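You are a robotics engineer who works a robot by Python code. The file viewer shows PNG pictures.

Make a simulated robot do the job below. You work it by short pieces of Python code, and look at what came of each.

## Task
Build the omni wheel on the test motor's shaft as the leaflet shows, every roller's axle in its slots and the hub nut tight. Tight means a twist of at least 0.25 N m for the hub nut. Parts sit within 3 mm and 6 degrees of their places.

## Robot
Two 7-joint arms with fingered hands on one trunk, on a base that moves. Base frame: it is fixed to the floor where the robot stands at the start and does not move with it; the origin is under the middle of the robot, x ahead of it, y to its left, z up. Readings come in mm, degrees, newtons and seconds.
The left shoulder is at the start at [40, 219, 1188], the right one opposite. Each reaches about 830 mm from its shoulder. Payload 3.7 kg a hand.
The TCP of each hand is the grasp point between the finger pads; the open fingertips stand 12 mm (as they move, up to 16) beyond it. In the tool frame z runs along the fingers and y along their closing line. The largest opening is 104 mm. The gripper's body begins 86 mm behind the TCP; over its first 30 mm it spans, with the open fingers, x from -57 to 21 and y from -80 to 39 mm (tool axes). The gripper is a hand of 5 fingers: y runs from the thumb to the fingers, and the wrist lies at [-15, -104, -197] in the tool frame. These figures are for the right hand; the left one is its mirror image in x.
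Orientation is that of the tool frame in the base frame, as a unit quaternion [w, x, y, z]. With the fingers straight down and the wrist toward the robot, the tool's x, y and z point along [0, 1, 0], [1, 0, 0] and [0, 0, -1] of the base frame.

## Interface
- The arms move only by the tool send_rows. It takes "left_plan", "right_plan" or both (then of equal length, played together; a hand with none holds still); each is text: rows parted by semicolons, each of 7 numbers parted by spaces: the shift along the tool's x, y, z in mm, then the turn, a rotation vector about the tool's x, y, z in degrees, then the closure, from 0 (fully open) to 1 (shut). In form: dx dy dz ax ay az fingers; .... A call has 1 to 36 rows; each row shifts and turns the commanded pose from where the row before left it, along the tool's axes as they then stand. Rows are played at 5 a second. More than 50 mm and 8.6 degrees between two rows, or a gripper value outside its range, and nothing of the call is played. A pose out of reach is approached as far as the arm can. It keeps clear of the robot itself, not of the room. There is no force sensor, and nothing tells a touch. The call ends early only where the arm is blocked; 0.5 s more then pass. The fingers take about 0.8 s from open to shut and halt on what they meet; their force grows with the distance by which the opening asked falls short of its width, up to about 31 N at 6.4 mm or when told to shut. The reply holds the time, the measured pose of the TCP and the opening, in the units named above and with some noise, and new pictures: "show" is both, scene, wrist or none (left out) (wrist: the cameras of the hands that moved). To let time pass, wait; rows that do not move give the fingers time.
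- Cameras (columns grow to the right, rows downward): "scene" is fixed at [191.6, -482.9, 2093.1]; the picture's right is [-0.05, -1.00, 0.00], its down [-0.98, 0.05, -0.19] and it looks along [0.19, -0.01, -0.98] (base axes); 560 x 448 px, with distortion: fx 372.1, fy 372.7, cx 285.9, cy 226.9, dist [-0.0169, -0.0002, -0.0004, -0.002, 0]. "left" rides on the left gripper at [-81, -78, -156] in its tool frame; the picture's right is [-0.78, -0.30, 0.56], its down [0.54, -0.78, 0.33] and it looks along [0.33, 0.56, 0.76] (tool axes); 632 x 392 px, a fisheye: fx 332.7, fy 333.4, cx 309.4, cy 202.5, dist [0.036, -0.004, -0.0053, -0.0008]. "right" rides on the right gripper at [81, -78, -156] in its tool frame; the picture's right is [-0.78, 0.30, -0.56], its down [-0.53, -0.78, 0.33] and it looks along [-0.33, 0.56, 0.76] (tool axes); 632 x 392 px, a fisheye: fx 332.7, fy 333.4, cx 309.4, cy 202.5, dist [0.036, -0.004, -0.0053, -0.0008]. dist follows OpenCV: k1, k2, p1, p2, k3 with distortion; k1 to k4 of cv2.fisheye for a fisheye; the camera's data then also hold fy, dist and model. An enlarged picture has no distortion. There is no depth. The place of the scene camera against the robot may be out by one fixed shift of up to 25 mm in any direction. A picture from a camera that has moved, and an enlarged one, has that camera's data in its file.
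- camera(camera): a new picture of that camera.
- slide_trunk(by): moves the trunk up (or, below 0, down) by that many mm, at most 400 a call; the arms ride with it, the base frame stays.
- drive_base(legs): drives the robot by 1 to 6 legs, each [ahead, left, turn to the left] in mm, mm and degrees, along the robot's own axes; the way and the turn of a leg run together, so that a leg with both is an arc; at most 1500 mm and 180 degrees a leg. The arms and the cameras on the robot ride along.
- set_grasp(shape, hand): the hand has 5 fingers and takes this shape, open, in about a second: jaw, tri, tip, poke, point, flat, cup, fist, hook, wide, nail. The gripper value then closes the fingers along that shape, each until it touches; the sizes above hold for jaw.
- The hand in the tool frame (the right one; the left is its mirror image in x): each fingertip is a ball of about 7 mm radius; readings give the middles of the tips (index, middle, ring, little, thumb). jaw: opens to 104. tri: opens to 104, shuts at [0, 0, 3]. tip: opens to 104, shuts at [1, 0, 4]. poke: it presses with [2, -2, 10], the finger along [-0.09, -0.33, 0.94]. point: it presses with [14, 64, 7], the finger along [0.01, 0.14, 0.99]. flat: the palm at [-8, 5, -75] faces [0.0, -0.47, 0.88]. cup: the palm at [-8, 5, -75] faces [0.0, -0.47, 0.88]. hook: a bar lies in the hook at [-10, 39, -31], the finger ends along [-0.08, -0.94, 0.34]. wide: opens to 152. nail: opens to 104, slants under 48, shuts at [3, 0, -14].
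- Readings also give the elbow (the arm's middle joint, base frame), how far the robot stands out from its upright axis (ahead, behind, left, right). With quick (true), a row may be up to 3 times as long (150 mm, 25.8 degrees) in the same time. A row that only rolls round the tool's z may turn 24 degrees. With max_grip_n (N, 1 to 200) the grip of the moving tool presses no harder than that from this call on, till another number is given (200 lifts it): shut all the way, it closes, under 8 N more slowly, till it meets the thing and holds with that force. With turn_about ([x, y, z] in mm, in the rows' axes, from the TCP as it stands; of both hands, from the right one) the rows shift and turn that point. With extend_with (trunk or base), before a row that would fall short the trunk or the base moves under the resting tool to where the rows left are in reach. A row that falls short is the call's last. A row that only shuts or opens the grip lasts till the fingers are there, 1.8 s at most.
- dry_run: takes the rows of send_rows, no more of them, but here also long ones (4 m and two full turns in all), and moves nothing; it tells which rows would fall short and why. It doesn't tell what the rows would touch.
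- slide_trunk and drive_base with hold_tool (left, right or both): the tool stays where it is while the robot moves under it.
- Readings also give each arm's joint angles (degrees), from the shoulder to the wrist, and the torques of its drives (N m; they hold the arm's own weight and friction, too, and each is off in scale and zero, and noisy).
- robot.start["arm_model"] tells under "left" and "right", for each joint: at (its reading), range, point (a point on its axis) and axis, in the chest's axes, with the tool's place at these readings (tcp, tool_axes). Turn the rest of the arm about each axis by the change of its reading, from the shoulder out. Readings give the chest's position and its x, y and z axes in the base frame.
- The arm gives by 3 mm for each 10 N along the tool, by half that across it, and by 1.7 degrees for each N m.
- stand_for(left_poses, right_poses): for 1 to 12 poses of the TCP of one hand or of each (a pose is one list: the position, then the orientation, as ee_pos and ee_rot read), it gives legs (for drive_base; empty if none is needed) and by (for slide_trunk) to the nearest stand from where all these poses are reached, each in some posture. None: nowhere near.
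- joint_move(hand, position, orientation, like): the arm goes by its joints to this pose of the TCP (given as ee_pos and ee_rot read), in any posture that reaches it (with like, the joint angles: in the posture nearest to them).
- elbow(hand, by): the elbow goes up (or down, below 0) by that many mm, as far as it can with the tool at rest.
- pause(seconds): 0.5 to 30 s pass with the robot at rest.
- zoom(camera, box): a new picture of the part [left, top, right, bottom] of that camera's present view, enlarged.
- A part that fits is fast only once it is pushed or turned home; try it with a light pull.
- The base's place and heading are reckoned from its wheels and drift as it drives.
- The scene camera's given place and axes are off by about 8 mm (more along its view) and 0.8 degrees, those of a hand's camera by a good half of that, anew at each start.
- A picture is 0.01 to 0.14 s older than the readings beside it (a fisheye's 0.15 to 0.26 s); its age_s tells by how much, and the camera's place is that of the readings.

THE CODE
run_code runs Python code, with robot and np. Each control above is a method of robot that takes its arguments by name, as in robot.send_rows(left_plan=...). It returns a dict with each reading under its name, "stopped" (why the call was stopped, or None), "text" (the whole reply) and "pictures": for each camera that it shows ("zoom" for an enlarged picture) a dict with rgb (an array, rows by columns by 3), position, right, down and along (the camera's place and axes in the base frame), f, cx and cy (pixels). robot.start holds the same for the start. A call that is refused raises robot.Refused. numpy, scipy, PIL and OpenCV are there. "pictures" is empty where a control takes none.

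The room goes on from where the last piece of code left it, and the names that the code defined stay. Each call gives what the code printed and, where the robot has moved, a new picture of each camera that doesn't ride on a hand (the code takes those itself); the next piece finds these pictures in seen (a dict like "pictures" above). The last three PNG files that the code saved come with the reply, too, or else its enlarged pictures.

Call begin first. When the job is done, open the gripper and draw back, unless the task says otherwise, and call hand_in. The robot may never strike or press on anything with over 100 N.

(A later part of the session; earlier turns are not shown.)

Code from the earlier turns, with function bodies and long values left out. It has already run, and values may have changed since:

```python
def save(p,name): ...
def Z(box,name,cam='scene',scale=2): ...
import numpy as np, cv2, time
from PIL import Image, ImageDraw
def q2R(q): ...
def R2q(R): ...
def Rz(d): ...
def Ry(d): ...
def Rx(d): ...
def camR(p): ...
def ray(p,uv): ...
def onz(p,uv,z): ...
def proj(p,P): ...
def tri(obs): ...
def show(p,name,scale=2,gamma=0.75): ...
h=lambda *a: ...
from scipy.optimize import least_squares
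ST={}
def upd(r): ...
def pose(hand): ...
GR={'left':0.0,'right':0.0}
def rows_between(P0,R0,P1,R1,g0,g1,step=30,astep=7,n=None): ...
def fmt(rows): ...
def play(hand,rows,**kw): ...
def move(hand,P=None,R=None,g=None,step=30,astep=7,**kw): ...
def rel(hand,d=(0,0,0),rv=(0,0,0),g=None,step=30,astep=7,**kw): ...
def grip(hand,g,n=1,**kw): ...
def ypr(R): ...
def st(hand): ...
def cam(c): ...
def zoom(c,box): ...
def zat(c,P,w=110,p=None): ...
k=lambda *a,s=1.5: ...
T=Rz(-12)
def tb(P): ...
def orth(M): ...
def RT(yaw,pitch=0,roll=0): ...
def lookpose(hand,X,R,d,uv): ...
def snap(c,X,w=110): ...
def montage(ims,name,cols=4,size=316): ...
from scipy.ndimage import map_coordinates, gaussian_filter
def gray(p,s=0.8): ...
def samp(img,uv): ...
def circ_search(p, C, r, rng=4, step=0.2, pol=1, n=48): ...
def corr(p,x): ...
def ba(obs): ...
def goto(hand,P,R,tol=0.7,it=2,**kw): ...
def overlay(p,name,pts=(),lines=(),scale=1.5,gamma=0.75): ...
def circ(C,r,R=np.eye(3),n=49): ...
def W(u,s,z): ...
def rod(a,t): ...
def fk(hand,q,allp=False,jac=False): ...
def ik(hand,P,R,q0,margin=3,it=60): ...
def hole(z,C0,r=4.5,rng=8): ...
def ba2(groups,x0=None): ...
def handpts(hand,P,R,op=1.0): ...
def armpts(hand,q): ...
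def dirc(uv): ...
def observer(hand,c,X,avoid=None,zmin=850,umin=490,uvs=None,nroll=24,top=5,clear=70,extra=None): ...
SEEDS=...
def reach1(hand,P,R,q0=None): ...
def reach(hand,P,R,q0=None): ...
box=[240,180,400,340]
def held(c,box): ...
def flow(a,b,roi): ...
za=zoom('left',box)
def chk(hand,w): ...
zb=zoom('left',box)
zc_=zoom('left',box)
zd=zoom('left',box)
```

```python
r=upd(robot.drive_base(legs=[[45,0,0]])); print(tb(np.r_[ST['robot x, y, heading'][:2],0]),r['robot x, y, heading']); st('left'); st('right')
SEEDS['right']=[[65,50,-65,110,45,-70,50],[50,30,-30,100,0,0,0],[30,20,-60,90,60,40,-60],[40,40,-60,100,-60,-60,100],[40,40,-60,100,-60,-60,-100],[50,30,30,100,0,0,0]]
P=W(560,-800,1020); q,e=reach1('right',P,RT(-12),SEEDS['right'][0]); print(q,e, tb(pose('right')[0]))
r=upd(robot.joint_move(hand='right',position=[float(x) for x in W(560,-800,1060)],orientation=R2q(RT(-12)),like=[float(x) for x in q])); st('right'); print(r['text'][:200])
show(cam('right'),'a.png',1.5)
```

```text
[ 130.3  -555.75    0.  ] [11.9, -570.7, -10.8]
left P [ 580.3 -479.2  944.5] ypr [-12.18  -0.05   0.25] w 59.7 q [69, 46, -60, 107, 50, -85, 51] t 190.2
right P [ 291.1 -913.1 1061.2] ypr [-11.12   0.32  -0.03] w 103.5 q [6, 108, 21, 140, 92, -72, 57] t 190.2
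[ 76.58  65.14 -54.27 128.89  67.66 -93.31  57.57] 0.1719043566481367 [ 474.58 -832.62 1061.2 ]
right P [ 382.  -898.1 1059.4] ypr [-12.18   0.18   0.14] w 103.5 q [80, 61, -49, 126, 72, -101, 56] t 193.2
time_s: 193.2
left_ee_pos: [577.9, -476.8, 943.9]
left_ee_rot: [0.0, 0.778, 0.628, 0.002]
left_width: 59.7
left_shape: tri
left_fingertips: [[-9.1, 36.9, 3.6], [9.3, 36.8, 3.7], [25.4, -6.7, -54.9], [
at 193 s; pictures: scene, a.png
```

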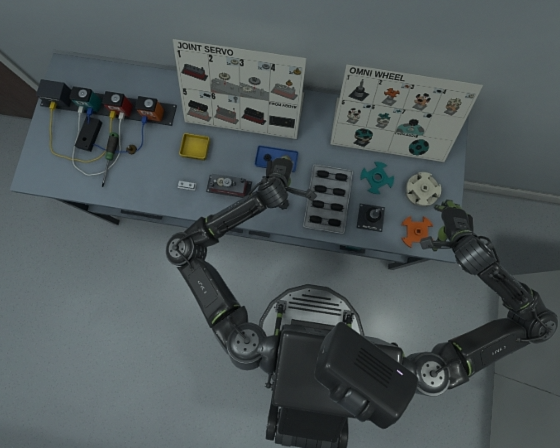

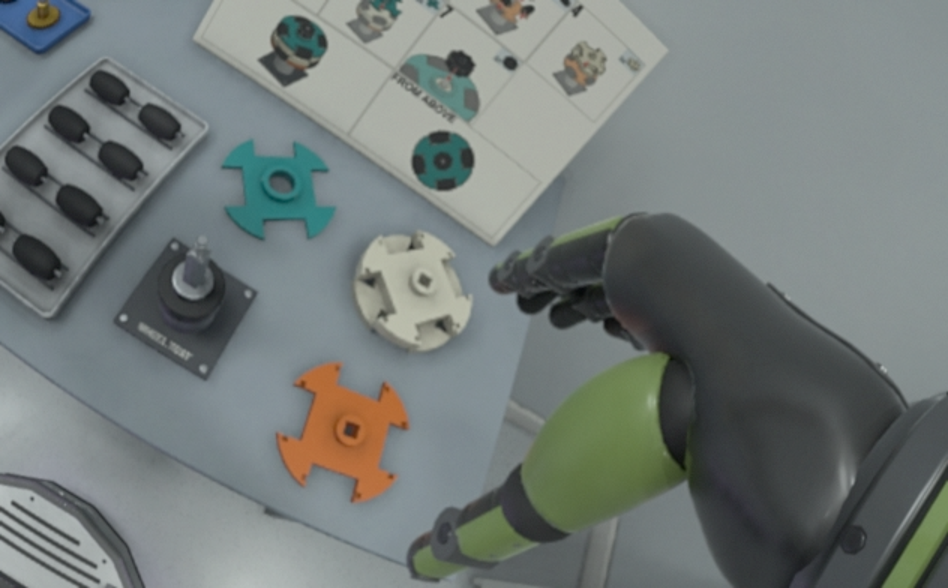

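```python
ims=[show(zoom('right',b),None,1) for b in ([175,232,285,342],[220,140,330,250],[130,70,240,180],[70,145,180,255])]
montage(ims[:2],'a.png',2,632); montage(ims[2:],'b.png',2,632)
move('right',W(640,-760,1080),RT(-5,-25)); st('right')
p=cam('right'); show(p,'c.png',2)
```

```text
right P [ 467.6 -876.  1081.3] ypr [ -4.73 -24.94  -0.36] w 103.5 q [73, 59, -50, 128, 46, -80, 54] t 194.5
at 194 s; pictures: scene, a.png, b.png, c.png
```

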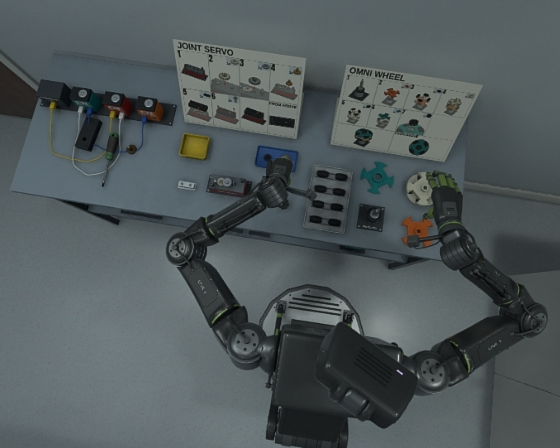

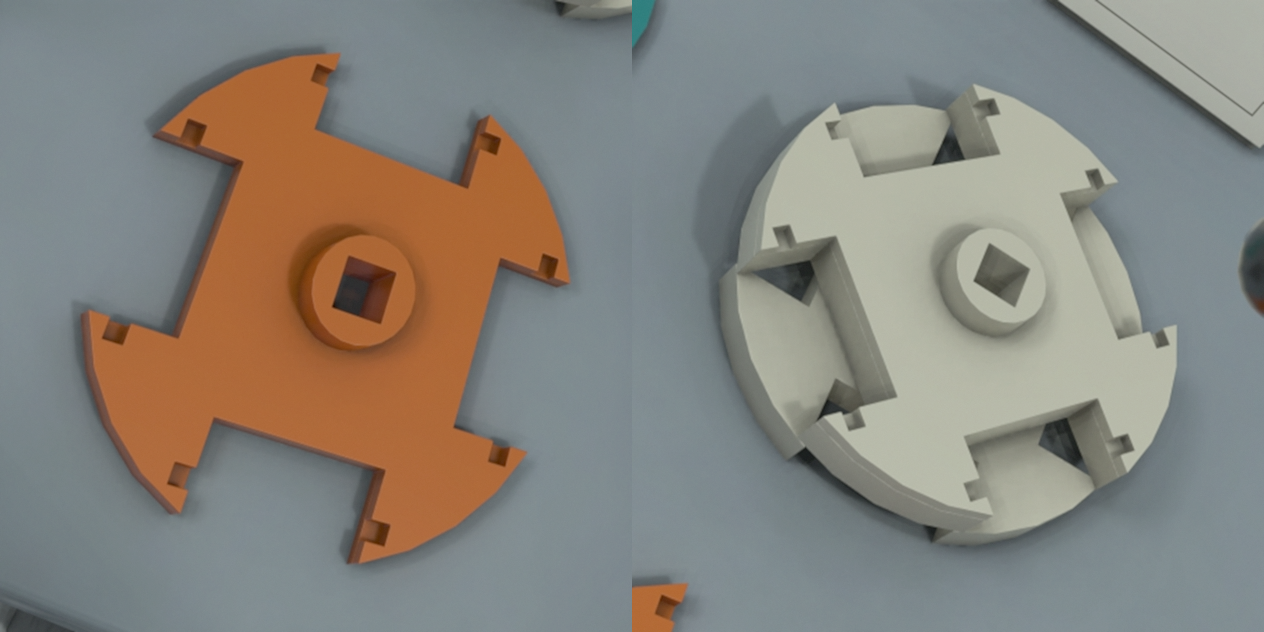

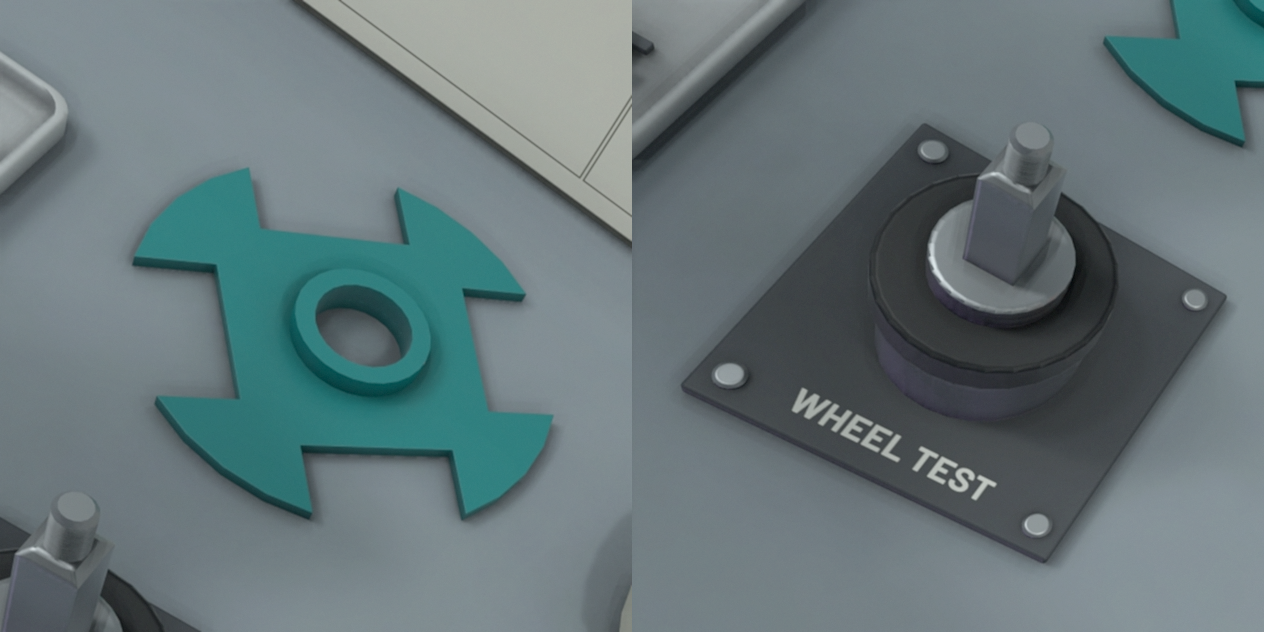

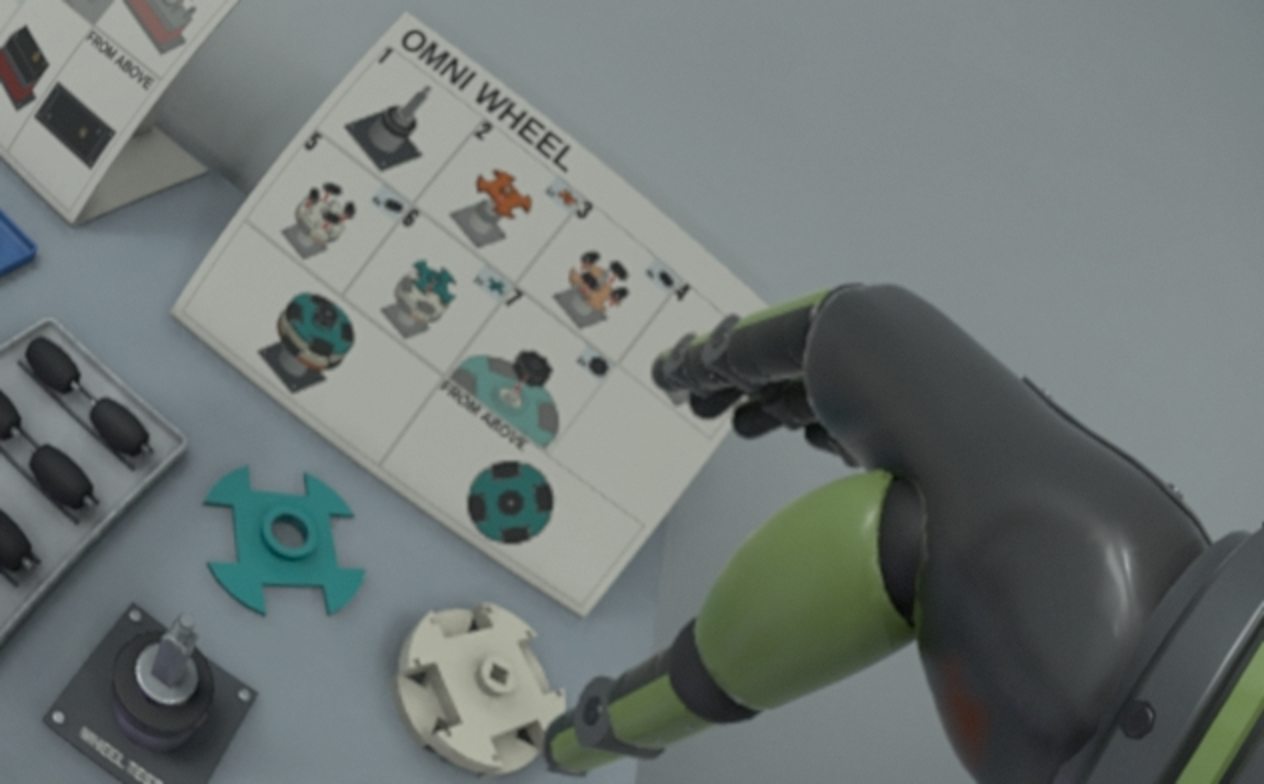

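```python
ims=[show(zoom('right',b),None,1) for b in ([260,105,345,190],[125,70,210,155],[180,110,265,195],[215,150,300,235],[115,125,200,210],[215,205,300,290])]
montage(ims[:2],'a.png',2,632); montage(ims[2:4],'b.png',2,632); montage(ims[4:],'c.png',2,632)
```

```text
at 194 s; pictures: a.png, b.png, c.png
```

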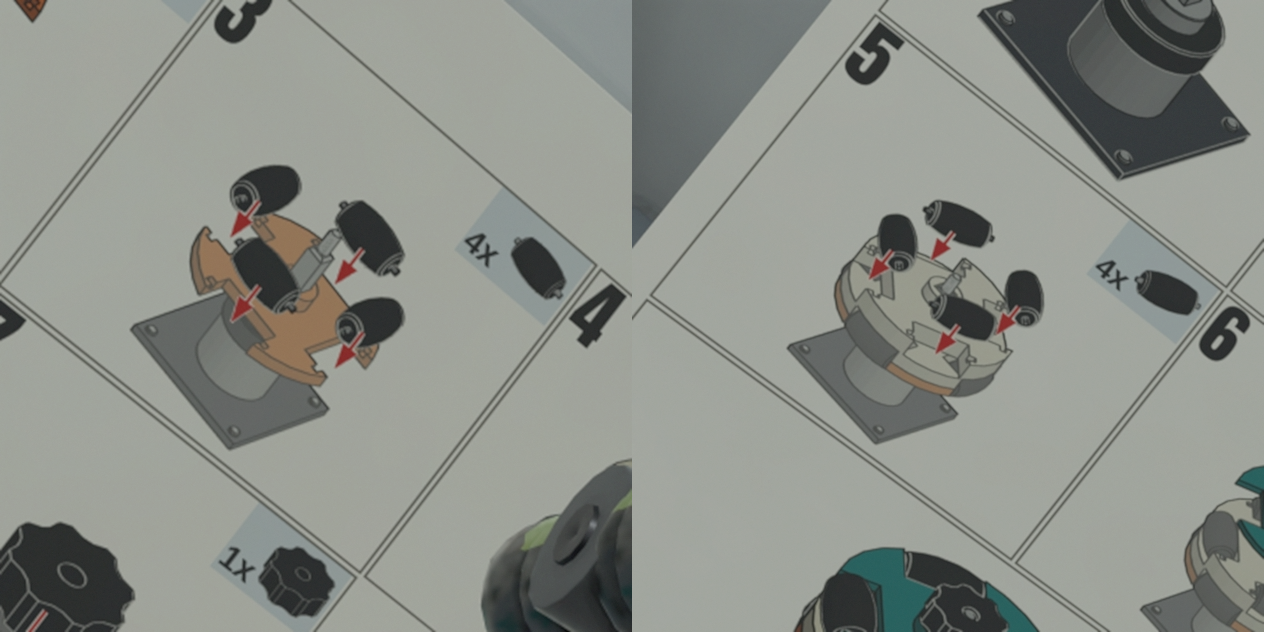

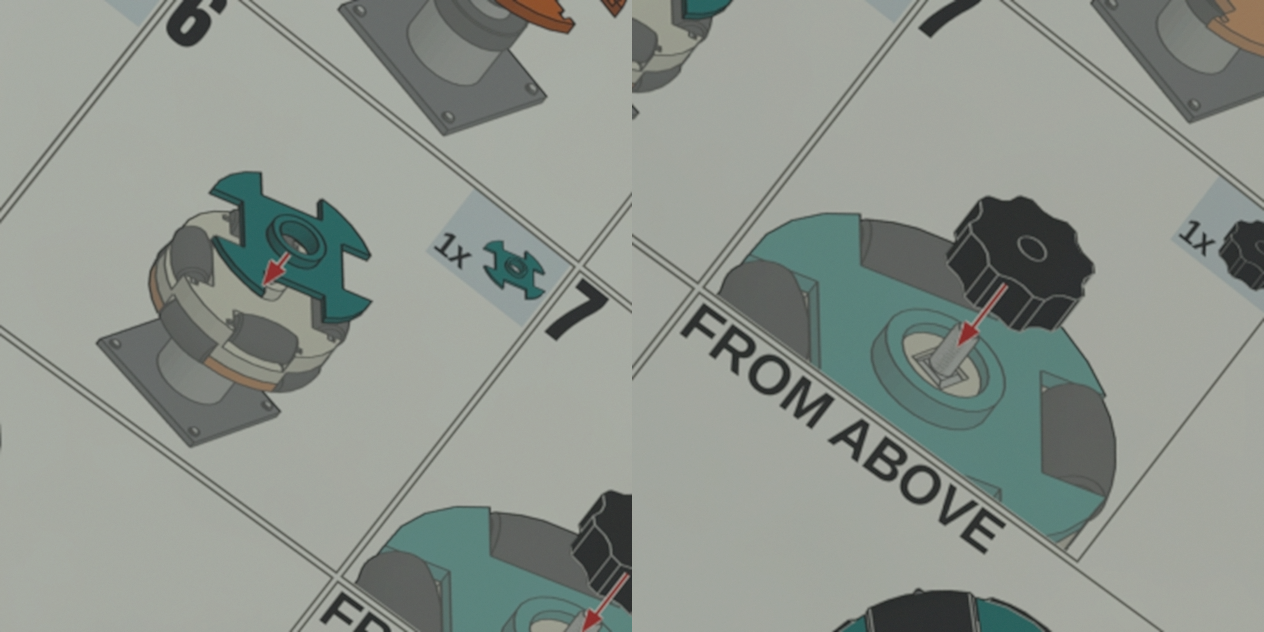

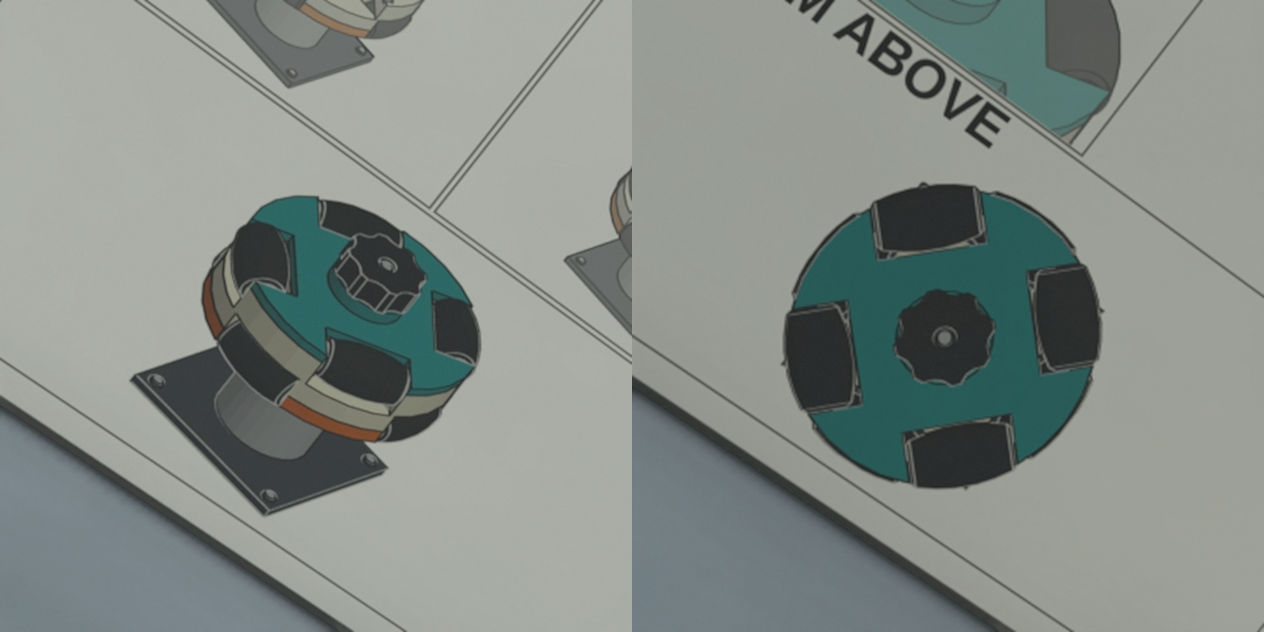

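```python
move('left',W(540,-260,1000),RT(-12),g=0.42)
upd(robot.set_grasp(shape='tri',hand='right')); GR['right']=0; grip('right',0.85)
p=cam('right')
EST=dict(motor=W(625,-680,860),orange=W(600,-852,806),cream=W(765,-860,825),teal=W(778,-690,806))
mid=W(640,-760,820)
plans=[]
for a,d,uv in [((-12,0,0),380,(200,160)),((-55,0,0),380,(200,180)),((30,0,0),380,(190,170)),((75,0,0),380,(190,150)),((120,0,0),380,(190,150)),((-12,-25,0),420,(220,200)),((-12,0,-25),400,(200,200)),((-12,0,22),430,(220,130)),((-12,18,0),400,(250,110))]:
    R=RT(*a); P=lookpose('right',mid,R,d,uv); t=handpts('right',P,R)@T; q,e=reach1('right',P,R); print(a,tb(P),'minz',t[:,2].min().round(),'maxu',t[:,0].max().round(),q.round(),round(e,1)); plans.append((P,R))
```

```text
(-12, 0, 0) [ 519.13 -842.19  987.8 ] minz 977.0 maxu 593.0 [ 64.  81. -49. 137.  68. -82.  55.] 0.2
(-55, 0, 0) [ 515.75 -739.65  996.98] minz 986.0 maxu 586.0 [ 109.   43.  -96.  133.   77. -110.  128.] 0.1
(30, 0, 0) [ 617.22 -895.45  995.59] minz 985.0 maxu 711.0 [ 68.  72. -51.  97.  97. -74. -18.] 0.1
(75, 0, 0) [ 731.19 -888.17  985.91] minz 975.0 maxu 793.0 [  93.   26.  -61.    9.   98. -104.  -97.] 0.2
(120, 0, 0) [ 795.11 -786.15  985.91] minz 975.0 maxu 946.0 [  96.   10.  -68.    5.   95. -112. -129.] 73.7
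(-12, -25, 0) [ 444.28 -794.31  964.1 ] minz 925.0 maxu 516.0 [ 19. 115. -34. 141.  50. -18.  69.] 103.1
(-12, 0, -25) [ 543.41 -725.43 1027.93] minz 1008.0 maxu 617.0 [ 105.   38.  -88.  128.   67. -112.   75.] 0.0
(-12, 0, 22) [ 455.58 -905.84  960.21] minz 928.0 maxu 530.0 [ 54. 118. -64. 132. 107. -33.  20.] 0.0
(-12, 18, 0) [ 495.32 -827.27 1009.04] minz 976.0 maxu 584.0 [  74.   69.  -50.  127.   85. -103.   54.] 0.1
at 200 s; pictures: scene
```

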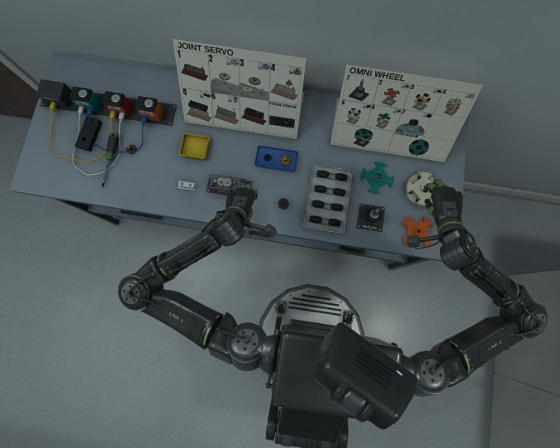

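```python
def zP(c,p,X,size):
    # zoom on point X, covering about 'size' mm
    d=np.linalg.norm(X-p['position']); w=float(np.clip(size/d*333*1.1,60,390)); u=proj(p,X)
    if not(10<u[0]<622 and 10<u[1]<382): return None
    x0=np.clip(u[0]-w/2,0,632-w); y0=np.clip(u[1]-w/2,0,392-w)
    z=zoom(c,[x0,y0,x0+w,y0+w]); z['cam']=c; return z
def survey(c,items):
    p=cam(c); p['cam']=c; P,R=pose(c); v=dict(full=p,P=P,R=R,cam=c)
    for n,(X,size) in items.items(): v[n]=zP(c,p,X,size)
    return v
items={n:(X,140) for n,X in EST.items()}
SV=[]
for Pt,a in [((540,-830,990),(-12,0,0)),((560,-730,1000),(-40,0,0)),((560,-725,1020),(-12,0,-22)),((500,-827,1009),(-12,18,0)),((520,-900,975),(-5,0,20)),((600,-830,990),(5,-22,0)),((617,-895,995),(30,0,0)),((690,-880,985),(70,0,0))]:
    R=RT(*a); P=W(*Pt); r=move('right',P,R)
    if r['stopped']: break
    upd(robot.pause(seconds=0.5)); st('right'); SV.append(survey('right',items))
montage([show(v['full'],None,1).crop((0,0,392,392)) for v in SV],'a.png',4,300)
```

```text
right P [ 356.  -924.6  988.8] ypr [-12.18  -0.02   0.57] w 15.4 q [65, 74, -49, 134, 66, -86, 56] t 202.6
right P [ 396.5 -830.5  999.9] ypr [-39.94  -0.32  -0.4 ] w 15.4 q [89, 43, -73, 128, 61, -115, 101] t 204.3
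right P [ 396.6 -825.4 1020.7] ypr [-12.17   0.08 -21.57] w 15.4 q [110, 39, -95, 126, 68, -103, 76] t 206.3
right P [ 315.  -914.3 1008.3] ypr [-11.97  17.73  -0.31] w 15.4 q [106, 72, -86, 126, 89, -91, 55] t 208.2
right P [ 321.8 -988.8  975.4] ypr [-5.16  0.17 20.13] w 15.5 q [97, 98, -90, 121, 99, -56, 22] t 210.0
right P [ 415.7 -935.7  989.2] ypr [  5.19 -21.95   0.07] w 15.5 q [92, 85, -92, 130, 52, -42, 47] t 212.0
right P [  416.5 -1002.6   995.7] ypr [30.1  -0.26  0.02] w 15.5 q [99, 75, -90, 98, 106, -63, -20] t 214.0
right P [  492.9 -1005.    984.5] ypr [69.83  0.17  0.32] w 15.5 q [95, 49, -87, 54, 124, -87, -74] t 216.2
at 216 s; pictures: scene, a.png
```

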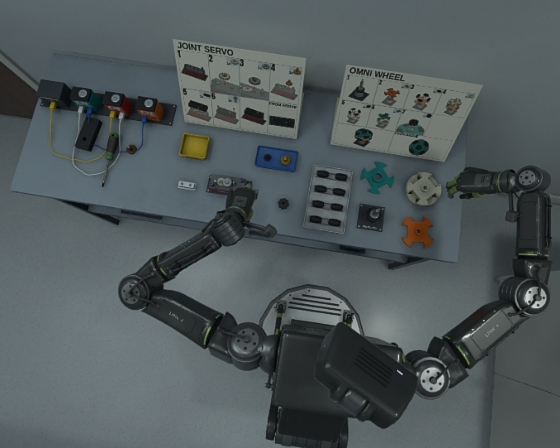

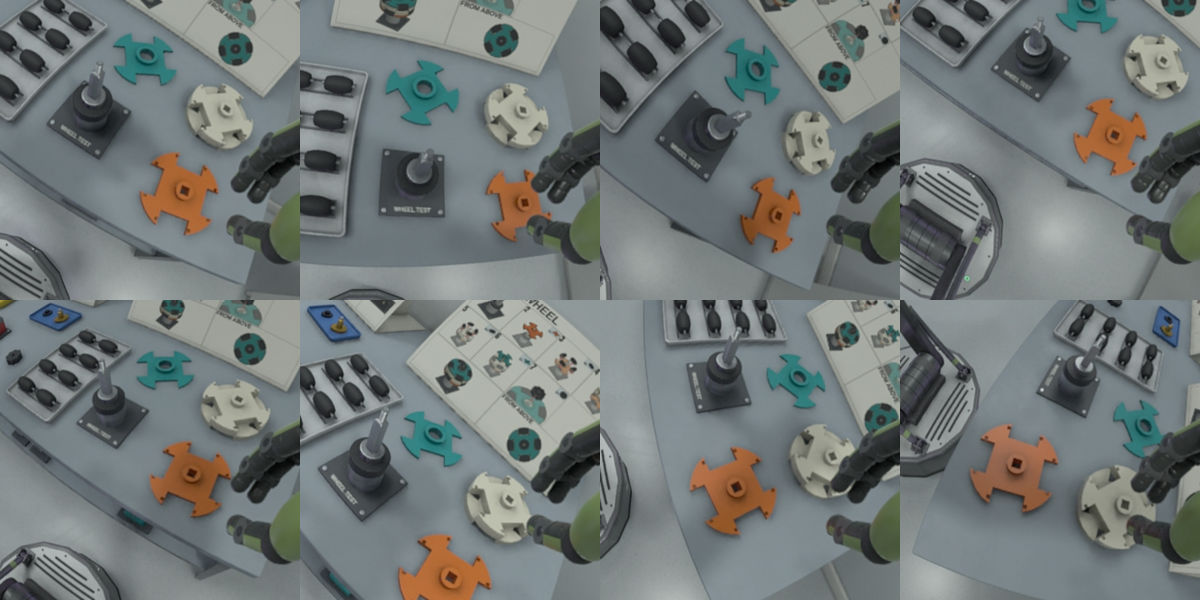

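```python
def rect(p,C,half,px=600,R=None,gamma=0.75,grid=10,lines=(),pts=()):
    # picture resampled on plane through C; R columns: (up-in-picture, left-in-picture, normal)
    R=T if R is None else R; C=np.array(C,float)
    g=(np.arange(px)+.5)/px*2*half-half; A,B=np.meshgrid(-g,-g,indexing='ij')
    X=C+A[...,None]*R[:,0]+B[...,None]*R[:,1]
    uv=proj(p,X.reshape(-1,3)).reshape(px,px,2).astype('float32')
    a=cv2.remap(np.asarray(p['rgb']).astype('uint8'),uv[...,0],uv[...,1],cv2.INTER_CUBIC)
    im=show(a,None,1,gamma); d=ImageDraw.Draw(im); s=px/2/half
    if grid:
        for t in np.arange(-(half//grid)*grid,half+.1,grid):
            x=px/2-t*s; d.line([x,0,x,6],fill='white'); d.text((x-6,7),'%d'%t,fill='white'); d.line([0,x,6,x],fill='white'); d.text((8,x-5),'%d'%t,fill='white')
    def to(P):
        P=np.atleast_2d(P); o=np.array(p['position']); dd=P-o; Q=o+dd*(((C-o)@R[:,2])/(dd@R[:,2]))[:,None]; l=(Q-C)@R
        return np.c_[px/2-l[:,1]*s-.5,px/2-l[:,0]*s-.5]
    for L in lines: d.line([tuple(x) for x in to(L)],fill='yellow')
    for P in pts:
        u=to(P)[0]; d.line([u[0]-5,u[1],u[0]+5,u[1]],fill='red'); d.line([u[0],u[1]-5,u[0],u[1]+5],fill='red')
    return im
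montage([rect(SV[7]['orange'],EST['orange'],70,630),rect(SV[0]['orange'],EST['orange'],70,630)],'a.png',2,630)
montage([rect(SV[0]['cream'],W(765,-860,828),70,630),rect(SV[0]['teal'],W(778,-690,804),70,630)],'b.png',2,630)
montage([show(SV[5]['motor'],None,1),show(SV[7]['motor'],None,1)],'c.png',2,632)
```

```text
at 216 s; pictures: a.png, b.png, c.png
```

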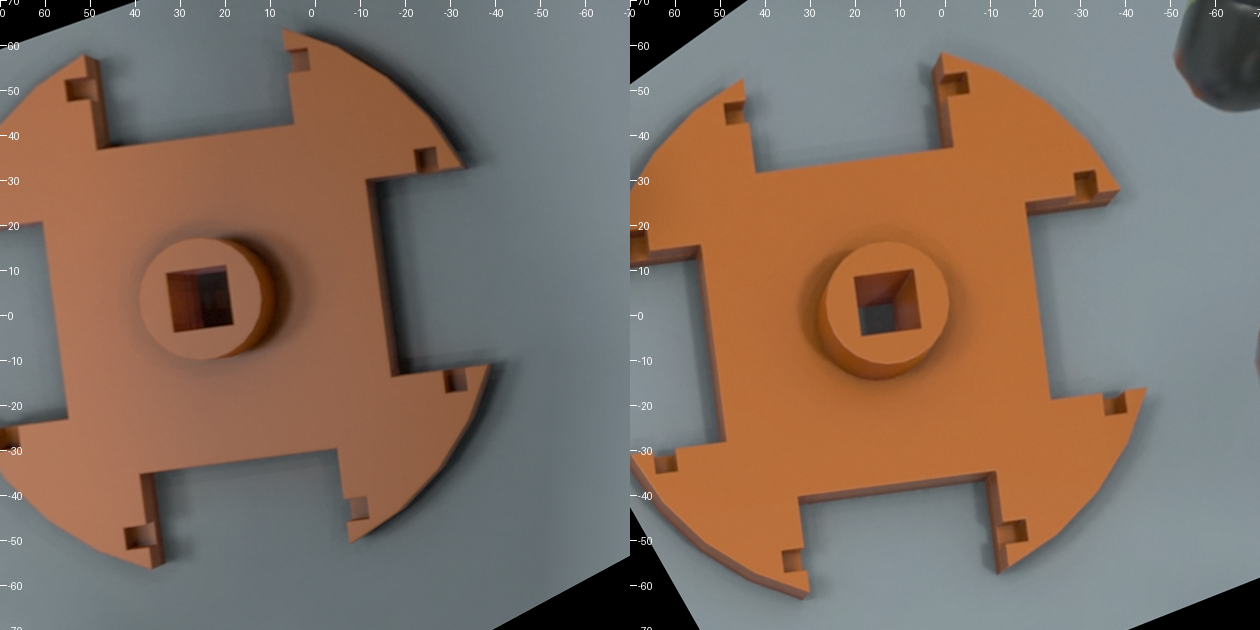

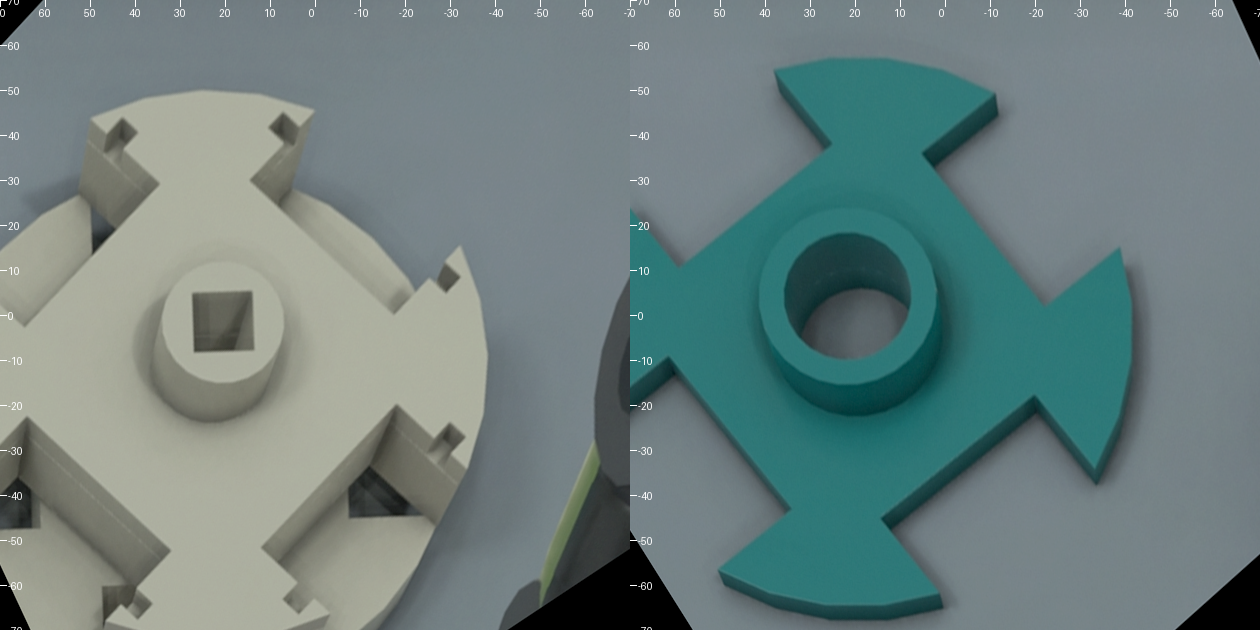

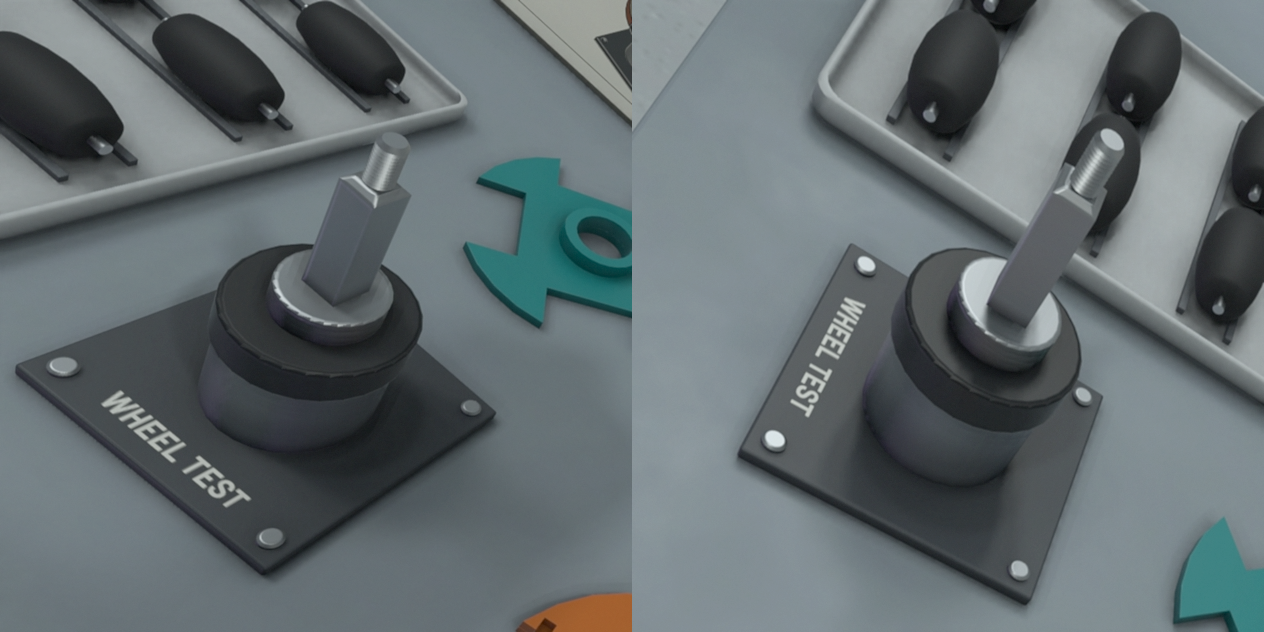

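```python
src4=r'''
def seg(a,b,ds=2.0,trim=0.6):
    a=np.array(a,float);b=np.array(b,float);L=np.linalg.norm(b-a); t=(b-a)/L
    n=ds if isinstance(ds,int) else max(1,int(round(L/ds)))
    s=trim+(np.arange(n)+.5)/n*(L-2*trim); return np.c_[a+s[:,None]*t,np.tile(t,(n,1))]
def arc(c,r,a0=0,a1=360,n=32):
    th=np.radians(a0+(np.arange(n)+.5)/n*(a1-a0)); return np.c_[np.array(c,float)+np.c_[r*np.cos(th),r*np.sin(th),0*th],-np.sin(th),np.cos(th),0*th]
def xf(M,R,t=(0,0,0)): return np.c_[M[:,:3]@R.T+np.array(t),M[:,3:6]@R.T]
def four(M,a0=0): return np.vstack([xf(M,Rz(a0+90*i)) for i in range(4)])
def plate(d,kind):
    # origin: centre of the plate's top face; x through a pocket
    ri,hw,rs,sw,sd,Ro,hb,rb,sq=[d[k_] for k_ in('ri','hw','rs','sw','sd','Ro','hb','rb','sq')]
    L=[seg([ri,-hw,0],[ri,hw,0],14)]
    for s in(1,-1):
        if kind=='teal': L+=[seg([ri,s*hw,0],[55,s*hw,0],8)]
        else: L+=[seg([ri,s*hw,0],[rs-sw,s*hw,0],5),seg([rs-sw,s*hw,0],[rs-sw,s*sd,0],2),seg([rs+sw,s*hw,0],[rs+sw,s*sd,0],2),seg([rs-sw,s*sd,0],[rs+sw,s*sd,0],2)]
    L+=[arc([0,0,0],Ro,24,66,10)]
    M=[four(np.vstack(L)),arc([0,0,hb],rb,n=36)]
    if kind=='teal': M+=[arc([0,0,hb],sq,n=36)]
    else: M+=[four(seg([sq,-sq,hb],[sq,sq,hb],6),45 if kind=='cream' else 0)]
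    return np.vstack(M)
def motor(d):
    # origin: bench level under the shaft
    M=[four(seg([d['bw'],-d['bw'],d['bh']],[d['bw'],d['bw'],d['bh']],14,2)),four(arc([d['bo'],d['bo'],d['boh']],d['bor'],n=8)),arc([0,0,d['ch']],d['cr'],n=32),arc([0,0,d['th']],d['tr'],n=16),arc([0,0,d['mh']],d['mr'],n=32)]
    return np.vstack(M)
def lum(p):
    if '_l' not in p: p['_l']=gaussian_filter(255*(np.asarray(p['rgb']).astype(float)/255)**0.6,(0.8,0.8,0))
    return p['_l']
def projn(p,M):
    u=proj(p,M[:,:3]); t=proj(p,M[:,:3]+M[:,3:6]*.2)-u; t/=np.linalg.norm(t,axis=1,keepdims=True)+1e-9
    return u,np.c_[-t[:,1],t[:,0]]
def inside(p,u,m=3):
    H,W_=p['rgb'].shape[:2]; return (u[...,0]>m)&(u[...,0]<W_-1-m)&(u[...,1]>m)&(u[...,1]<H-1-m)
def gradimg(p):
    if '_gx' not in p:
        I=lum(p); p['_gy'],p['_gx']=np.gradient(I,axis=(0,1))
    return p['_gx'],p['_gy']
def escore(p,u,n):
    gx,gy=gradimg(p); H,W_=gx.shape[:2]; x=np.clip(np.rint(u[...,0]).astype(int),0,W_-1); y=np.clip(np.rint(u[...,1]).astype(int),0,H-1)
    a=gx[y,x]; b=gy[y,x]; gn=np.linalg.norm(a*n[...,:1]+b*n[...,1:],axis=-1); gt=np.linalg.norm(-a*n[...,1:]+b*n[...,:1],axis=-1)
    return np.tanh(np.maximum(gn-gt,0)/6)*inside(p,u)
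def coarse(p,M,rng=40,step=1.5):
    u,n=projn(p,M); g=np.arange(-rng,rng+.1,step); D=np.array([[a,b] for a in g for b in g])
    sc=escore(p,u[None]+D[:,None],np.broadcast_to(n,(len(D),)+n.shape)).mean(1); i=np.argmax(sc); return D[i],sc[i]
def findedges(p,M,rng=4,shift=(0,0),thr=2.0):
    u,n=projn(p,M); u=u+shift; s=np.arange(-rng-1,rng+1.01,.5); I=lum(p); t=np.c_[n[:,1],-n[:,0]]
    U=u[:,None]+s[None,:,None]*n[:,None]
    v=(samp(I,U)+samp(I,U+1.5*t[:,None])+samp(I,U-1.5*t[:,None]))/3
    g=np.linalg.norm(v[:,2:]-v[:,:-2],axis=-1); s=s[1:-1]
    pk=(g[:,1:-1]>=g[:,:-2])&(g[:,1:-1]>g[:,2:]); w=np.where(pk,np.sqrt(g[:,1:-1])*np.exp(-.5*(s[1:-1]/(rng*.7))**2),0)
    i=w.argmax(1)+1; r=np.arange(len(u)); a,b,c=g[r,i-1],g[r,i],g[r,i+1]
    off=s[i]+.25*(a-c)/(a-2*b+c-1e-9); ok=(w.max(1)>0)&(b>thr)&inside(p,u,rng+2)
    return u+np.where(ok,off,0)[:,None]*n,n,ok
def drawm(p,Ms,name=None,scale=1.5,gamma=0.7,col='yellow'):
    im=show(p,None,scale,gamma); d=ImageDraw.Draw(im)
    for M in Ms:
        a=(proj(p,M[:,:3]-M[:,3:6]*.35)+.5)*scale-.5; b=(proj(p,M[:,:3]+M[:,3:6]*.35)+.5)*scale-.5
        for x,y in zip(a,b): d.line([tuple(x),tuple(y)],fill=col)
    if name: im.save(name)
    return im
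'''
exec(src4)
DO=dict(ri=36,hw=22,rs=50,sw=2.5,sd=26.5,Ro=59.8,hb=10,rb=13,sq=6.5)
DC=dict(DO); DT=dict(DO,rb=19,sq=13.7,hb=10)
# triangulate motor features from two views
m5,m7=SV[5]['motor'],SV[7]['motor']
for n,a,b in [('tip',(392,143),(1111-632,141)),('bolt NL',(62,366),(866-632,265)),('bolt NR',(270,538),(774-632,440)),('bolt FR',(470,407),(1019-632,569)),('cornerNR',(264,568),(738-632,452)),('shaft NR bottom',(338,303),(988-632,307)),('shaft NR top',(374,207),(1057-632,193))]:
    X,res=tri([(m5,a),(m7,b)]); print(n,tb(X),res)
```

```text
tip [ 625.68 -662.85  923.73] [3.23 3.23]
bolt NL [ 586.85 -624.19  803.05] [3.73 3.73]
bolt NR [ 586.91 -702.87  805.04] [4.03 4.03]
bolt FR [ 664.07 -702.53  805.97] [3.98 3.98]
cornerNR [ 580.62 -709.23  801.6 ] [3.25 3.25]
shaft NR bottom [ 620.75 -670.02  862.41] [2.87 2.87]
shaft NR top [ 620.67 -668.67  906.12] [3.48 3.48]
at 216 s; pictures: none, as the robot has not moved
```

```python
DM=dict(bw=45,bh=3,bo=38.5,boh=5,bor=2.8,ch=61,cr=15,th=122,tr=3.3,mh=54,mr=26)
# poses: u,s,z,yaw (table frame)
OB=dict(orange=[599,-833,806,7.5],cream=[756,-839,828,47],teal=[774,-669,804,38],motor=[625.5,-663.5,800,0])
def model(n,o,D=None):
    D=D or dict(orange=DO,cream=DC,teal=DT,motor=DM)[n]
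    M=motor(D) if n=='motor' else plate(D,n)
    return xf(M,T@Rz(o[3]),W(*o[:3]))
SH={}
for i,v in enumerate(SV):
    out=[]
    for n in OB:
        if v[n] is None: continue
        sh,sc=coarse(v[n],model(n,OB[n]),45,1.5); SH[i,n]=(sh,sc); out.append('%s %s %.2f'%(n,sh,sc))
    print(i,' | '.join(out))
ims=[]
for n in OB:
    p=dict(SV[0][n]); p['cx']+=SH[0,n][0][0]; p['cy']+=SH[0,n][0][1]; ims.append(drawm(p,[model(n,OB[n])],None,1))
montage(ims,'a.png',2,600)
```

```text
0 orange [12.  9.] 0.78 | cream [-10.5   1.5] 0.75 | teal [4.5 6. ] 0.67 | motor [-4.5  9. ] 0.49
1 orange [18.  16.5] 0.68 | cream [-7.5 18. ] 0.75 | teal [ 3. 12.] 0.67 | motor [ 7.5 24. ] 0.49
2 orange [16.5 15. ] 0.79 | cream [-3.  3.] 0.73 | teal [4.5 4.5] 0.66 | motor [ 6.  13.5] 0.43
3 orange [12.  0.] 0.80 | cream [-12.  -9.] 0.80 | teal [ 3.  -1.5] 0.45 | motor [0. 3.] 0.58
4 orange [13.5  7.5] 0.80 | cream [-9.  6.] 0.77 | teal [ 9. 12.] 0.65 | motor [ 3.  13.5] 0.53
5 orange [13.5 13.5] 0.66 | cream [-7.5  4.5] 0.71 | teal [ 7.5 13.5] 0.61 | motor [-1.5 15. ] 0.45
6 orange [15.  0.] 0.80 | cream [  1.5 -18. ] 0.57 | teal [12.   1.5] 0.66 | motor [3. 0.] 0.59
7 orange [19.5 -1.5] 0.79 | cream [ 21.  -22.5] 0.52 | teal [22.5  0. ] 0.67 | motor [10.5 -4.5] 0.70
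at 216 s; pictures: a.png
```

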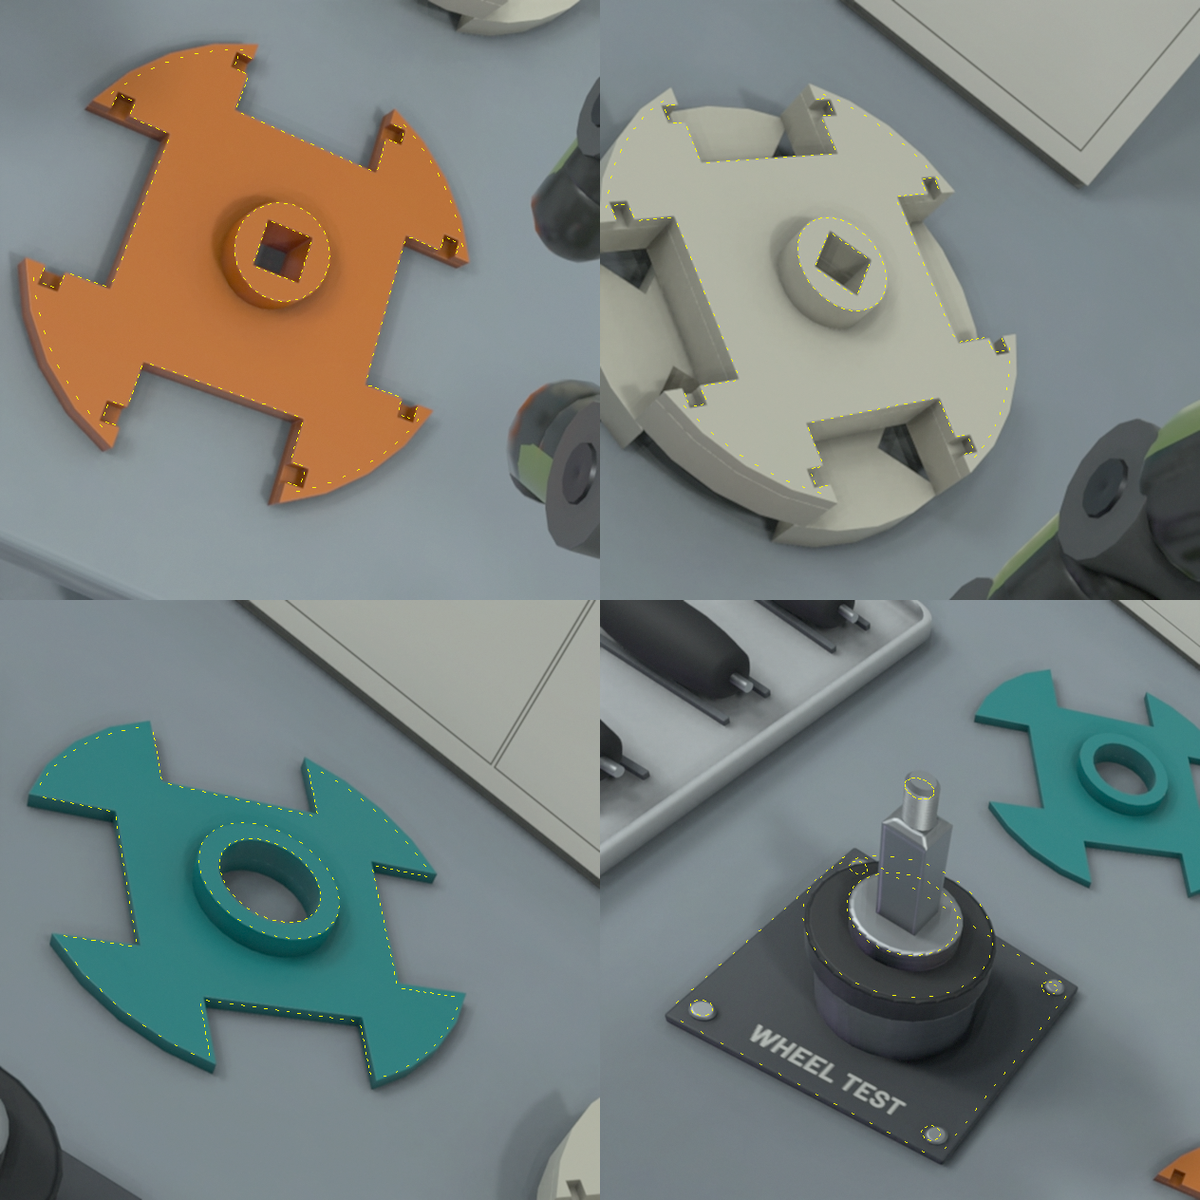

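```python
DO['Ro']=DC['Ro']=DT['Ro']=61.7; DM['bw']=45.5
dk=[('o',k_) for k_ in DO]+[('c','hb'),('c','rb'),('c','sq')]+[('t',k_) for k_ in('ri','hw','hb','rb','sq')]+[('m',k_) for k_ in DM]
names=list(OB); nv=len(SV)
def unpack(x):
    he=x[:6]; pv=x[6:6+6*nv].reshape(nv,6); ob=x[6+6*nv:6+6*nv+16].reshape(4,4); dd=x[6+6*nv+16:]
    o=dict(DO);m=dict(DM)
    for (a,b),v in zip(dk,dd):
        if a=='o': o[b]=v
    c=dict(o);t=dict(o)
    for (a,b),v in zip(dk,dd):
        if a=='c': c[b]=v
        if a=='t': t[b]=v
        if a=='m': m[b]=v
    return he,pv,dict(zip(names,ob)),dict(orange=o,cream=c,teal=t,motor=m)
x0=np.r_[np.zeros(6+6*nv),np.concatenate([OB[n] for n in names]),[dict(o=DO,c=DC,t=DT,m=DM)[a][b] for a,b in dk]]
x=x0.copy()
for it,rng in enumerate([6,6,5,4,3,2.5]):
    he,pv,ob,DD=unpack(x); Ms={n:model(n,ob[n],DD[n]) for n in names}; E={}
    for i,v in enumerate(SV):
        for n in names:
            if v[n] is None: continue
            lum(v[n]); E[i,n]=findedges(corr(v[n],he+pv[i]),Ms[n],rng,SH[i,n][0] if it==0 else (0,0))
    def f(x):
        he,pv,ob,DD=unpack(x); Ms={n:model(n,ob[n],DD[n]) for n in names}; out=[]
        for (i,n),(U,N,ok) in E.items():
            e=((proj(corr(SV[i][n],he+pv[i]),Ms[n][ok,:3])-U[ok])*N[ok]).sum(1)
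            c=3 if it==0 else 1.0
            out.append(np.sign(e)*np.sqrt(c*c*np.log1p((e/c)**2))/1.5 if it>0 else e/3)
        return np.r_[np.concatenate(out),he[:3]/3,he[3:]/.3,(pv/[.7,.7,.7,.1,.1,.1]).ravel(),(x-x0)[6+6*nv+16:]/2]
    s=least_squares(f,x,max_nfev=8,x_scale='jac'); x=s.x; print(it,np.median(np.abs(s.fun)),x[:6])
he,pv,ob,DD=unpack(x); sd=np.sqrt(np.diag(np.linalg.inv(s.jac.T@s.jac))); print(sd[:6]); print(pv); print(ob)
for n in DD: print(n,{a:round(float(b),2) for a,b in DD[n].items()})
montage([drawm(corr(SV[i][n],he+pv[i]),[model(n,ob[n],DD[n])],None,1) for i,n in [(6,'orange'),(3,'cream'),(1,'teal'),(5,'motor')]],'a.png',2,600)
```

```text
0 0.13759286757858105 [-7.19 -1.41  3.93  0.14  0.11  0.4 ]
1 0.10981403193373762 [-6.89 -0.72  3.24  0.23  0.04  0.44]
2 0.10506548683239386 [-6.84 -0.69  3.27  0.23  0.02  0.44]
3 0.1050825638277183 [-6.83 -0.69  3.29  0.24  0.02  0.43]
4 0.10404527347974508 [-6.82 -0.7   3.3   0.24  0.02  0.43]
5 0.10291298597193249 [-6.78 -0.68  3.3   0.24  0.02  0.43]
[0.76 0.67 1.35 0.07 0.05 0.09]
[[ 0.26  0.01  0.43  0.02 -0.03 -0.08]
 [-0.16  0.04  0.16  0.01  0.04  0.02]
 [ 0.01 -0.46 -0.03  0.02  0.    0.02]
 [-0.07  0.8  -0.2  -0.02  0.07 -0.  ]
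 [-0.07 -0.6   0.38 -0.02 -0.09  0.01]
 [ 0.04 -0.78 -0.38 -0.01  0.02 -0.01]
 [-0.42  0.74 -0.56  0.05  0.02  0.04]
 [ 0.05  0.22  0.38 -0.03 -0.03  0.04]]
{'orange': array([ 598.14, -829.39,  806.66,    7.21]), 'cream': array([ 752.66, -830.67,  826.52,   46.55]), 'teal': array([ 773.71, -666.04,  803.44,   38.58]), 'motor': array([ 622.84, -660.88,  799.33,    0.2 ])}
orange {'ri': 35.59, 'hw': 21.75, 'rs': 49.3, 'sw': 2.42, 'sd': 26.76, 'Ro': 60.59, 'hb': 10.06, 'rb': 12.95, 'sq': 6.37}
cream {'ri': 35.59, 'hw': 21.75, 'rs': 49.3, 'sw': 2.42, 'sd': 26.76, 'Ro': 60.59, 'hb': 10.04, 'rb': 12.94, 'sq': 6.38}
teal {'ri': 35.57, 'hw': 21.79, 'rs': 49.3, 'sw': 2.42, 'sd': 26.76, 'Ro': 60.59, 'hb': 8.27, 'rb': 19.07, 'sq': 13.64}
motor {'bw': 45.02, 'bh': 4.09, 'bo': 38.29, 'boh': 6.06, 'bor': 2.84, 'ch': 61.31, 'cr': 15.02, 'th': 122.6, 'tr': 4.0, 'mh': 50.93, 'mr': 25.74}
at 216 s; pictures: a.png
```

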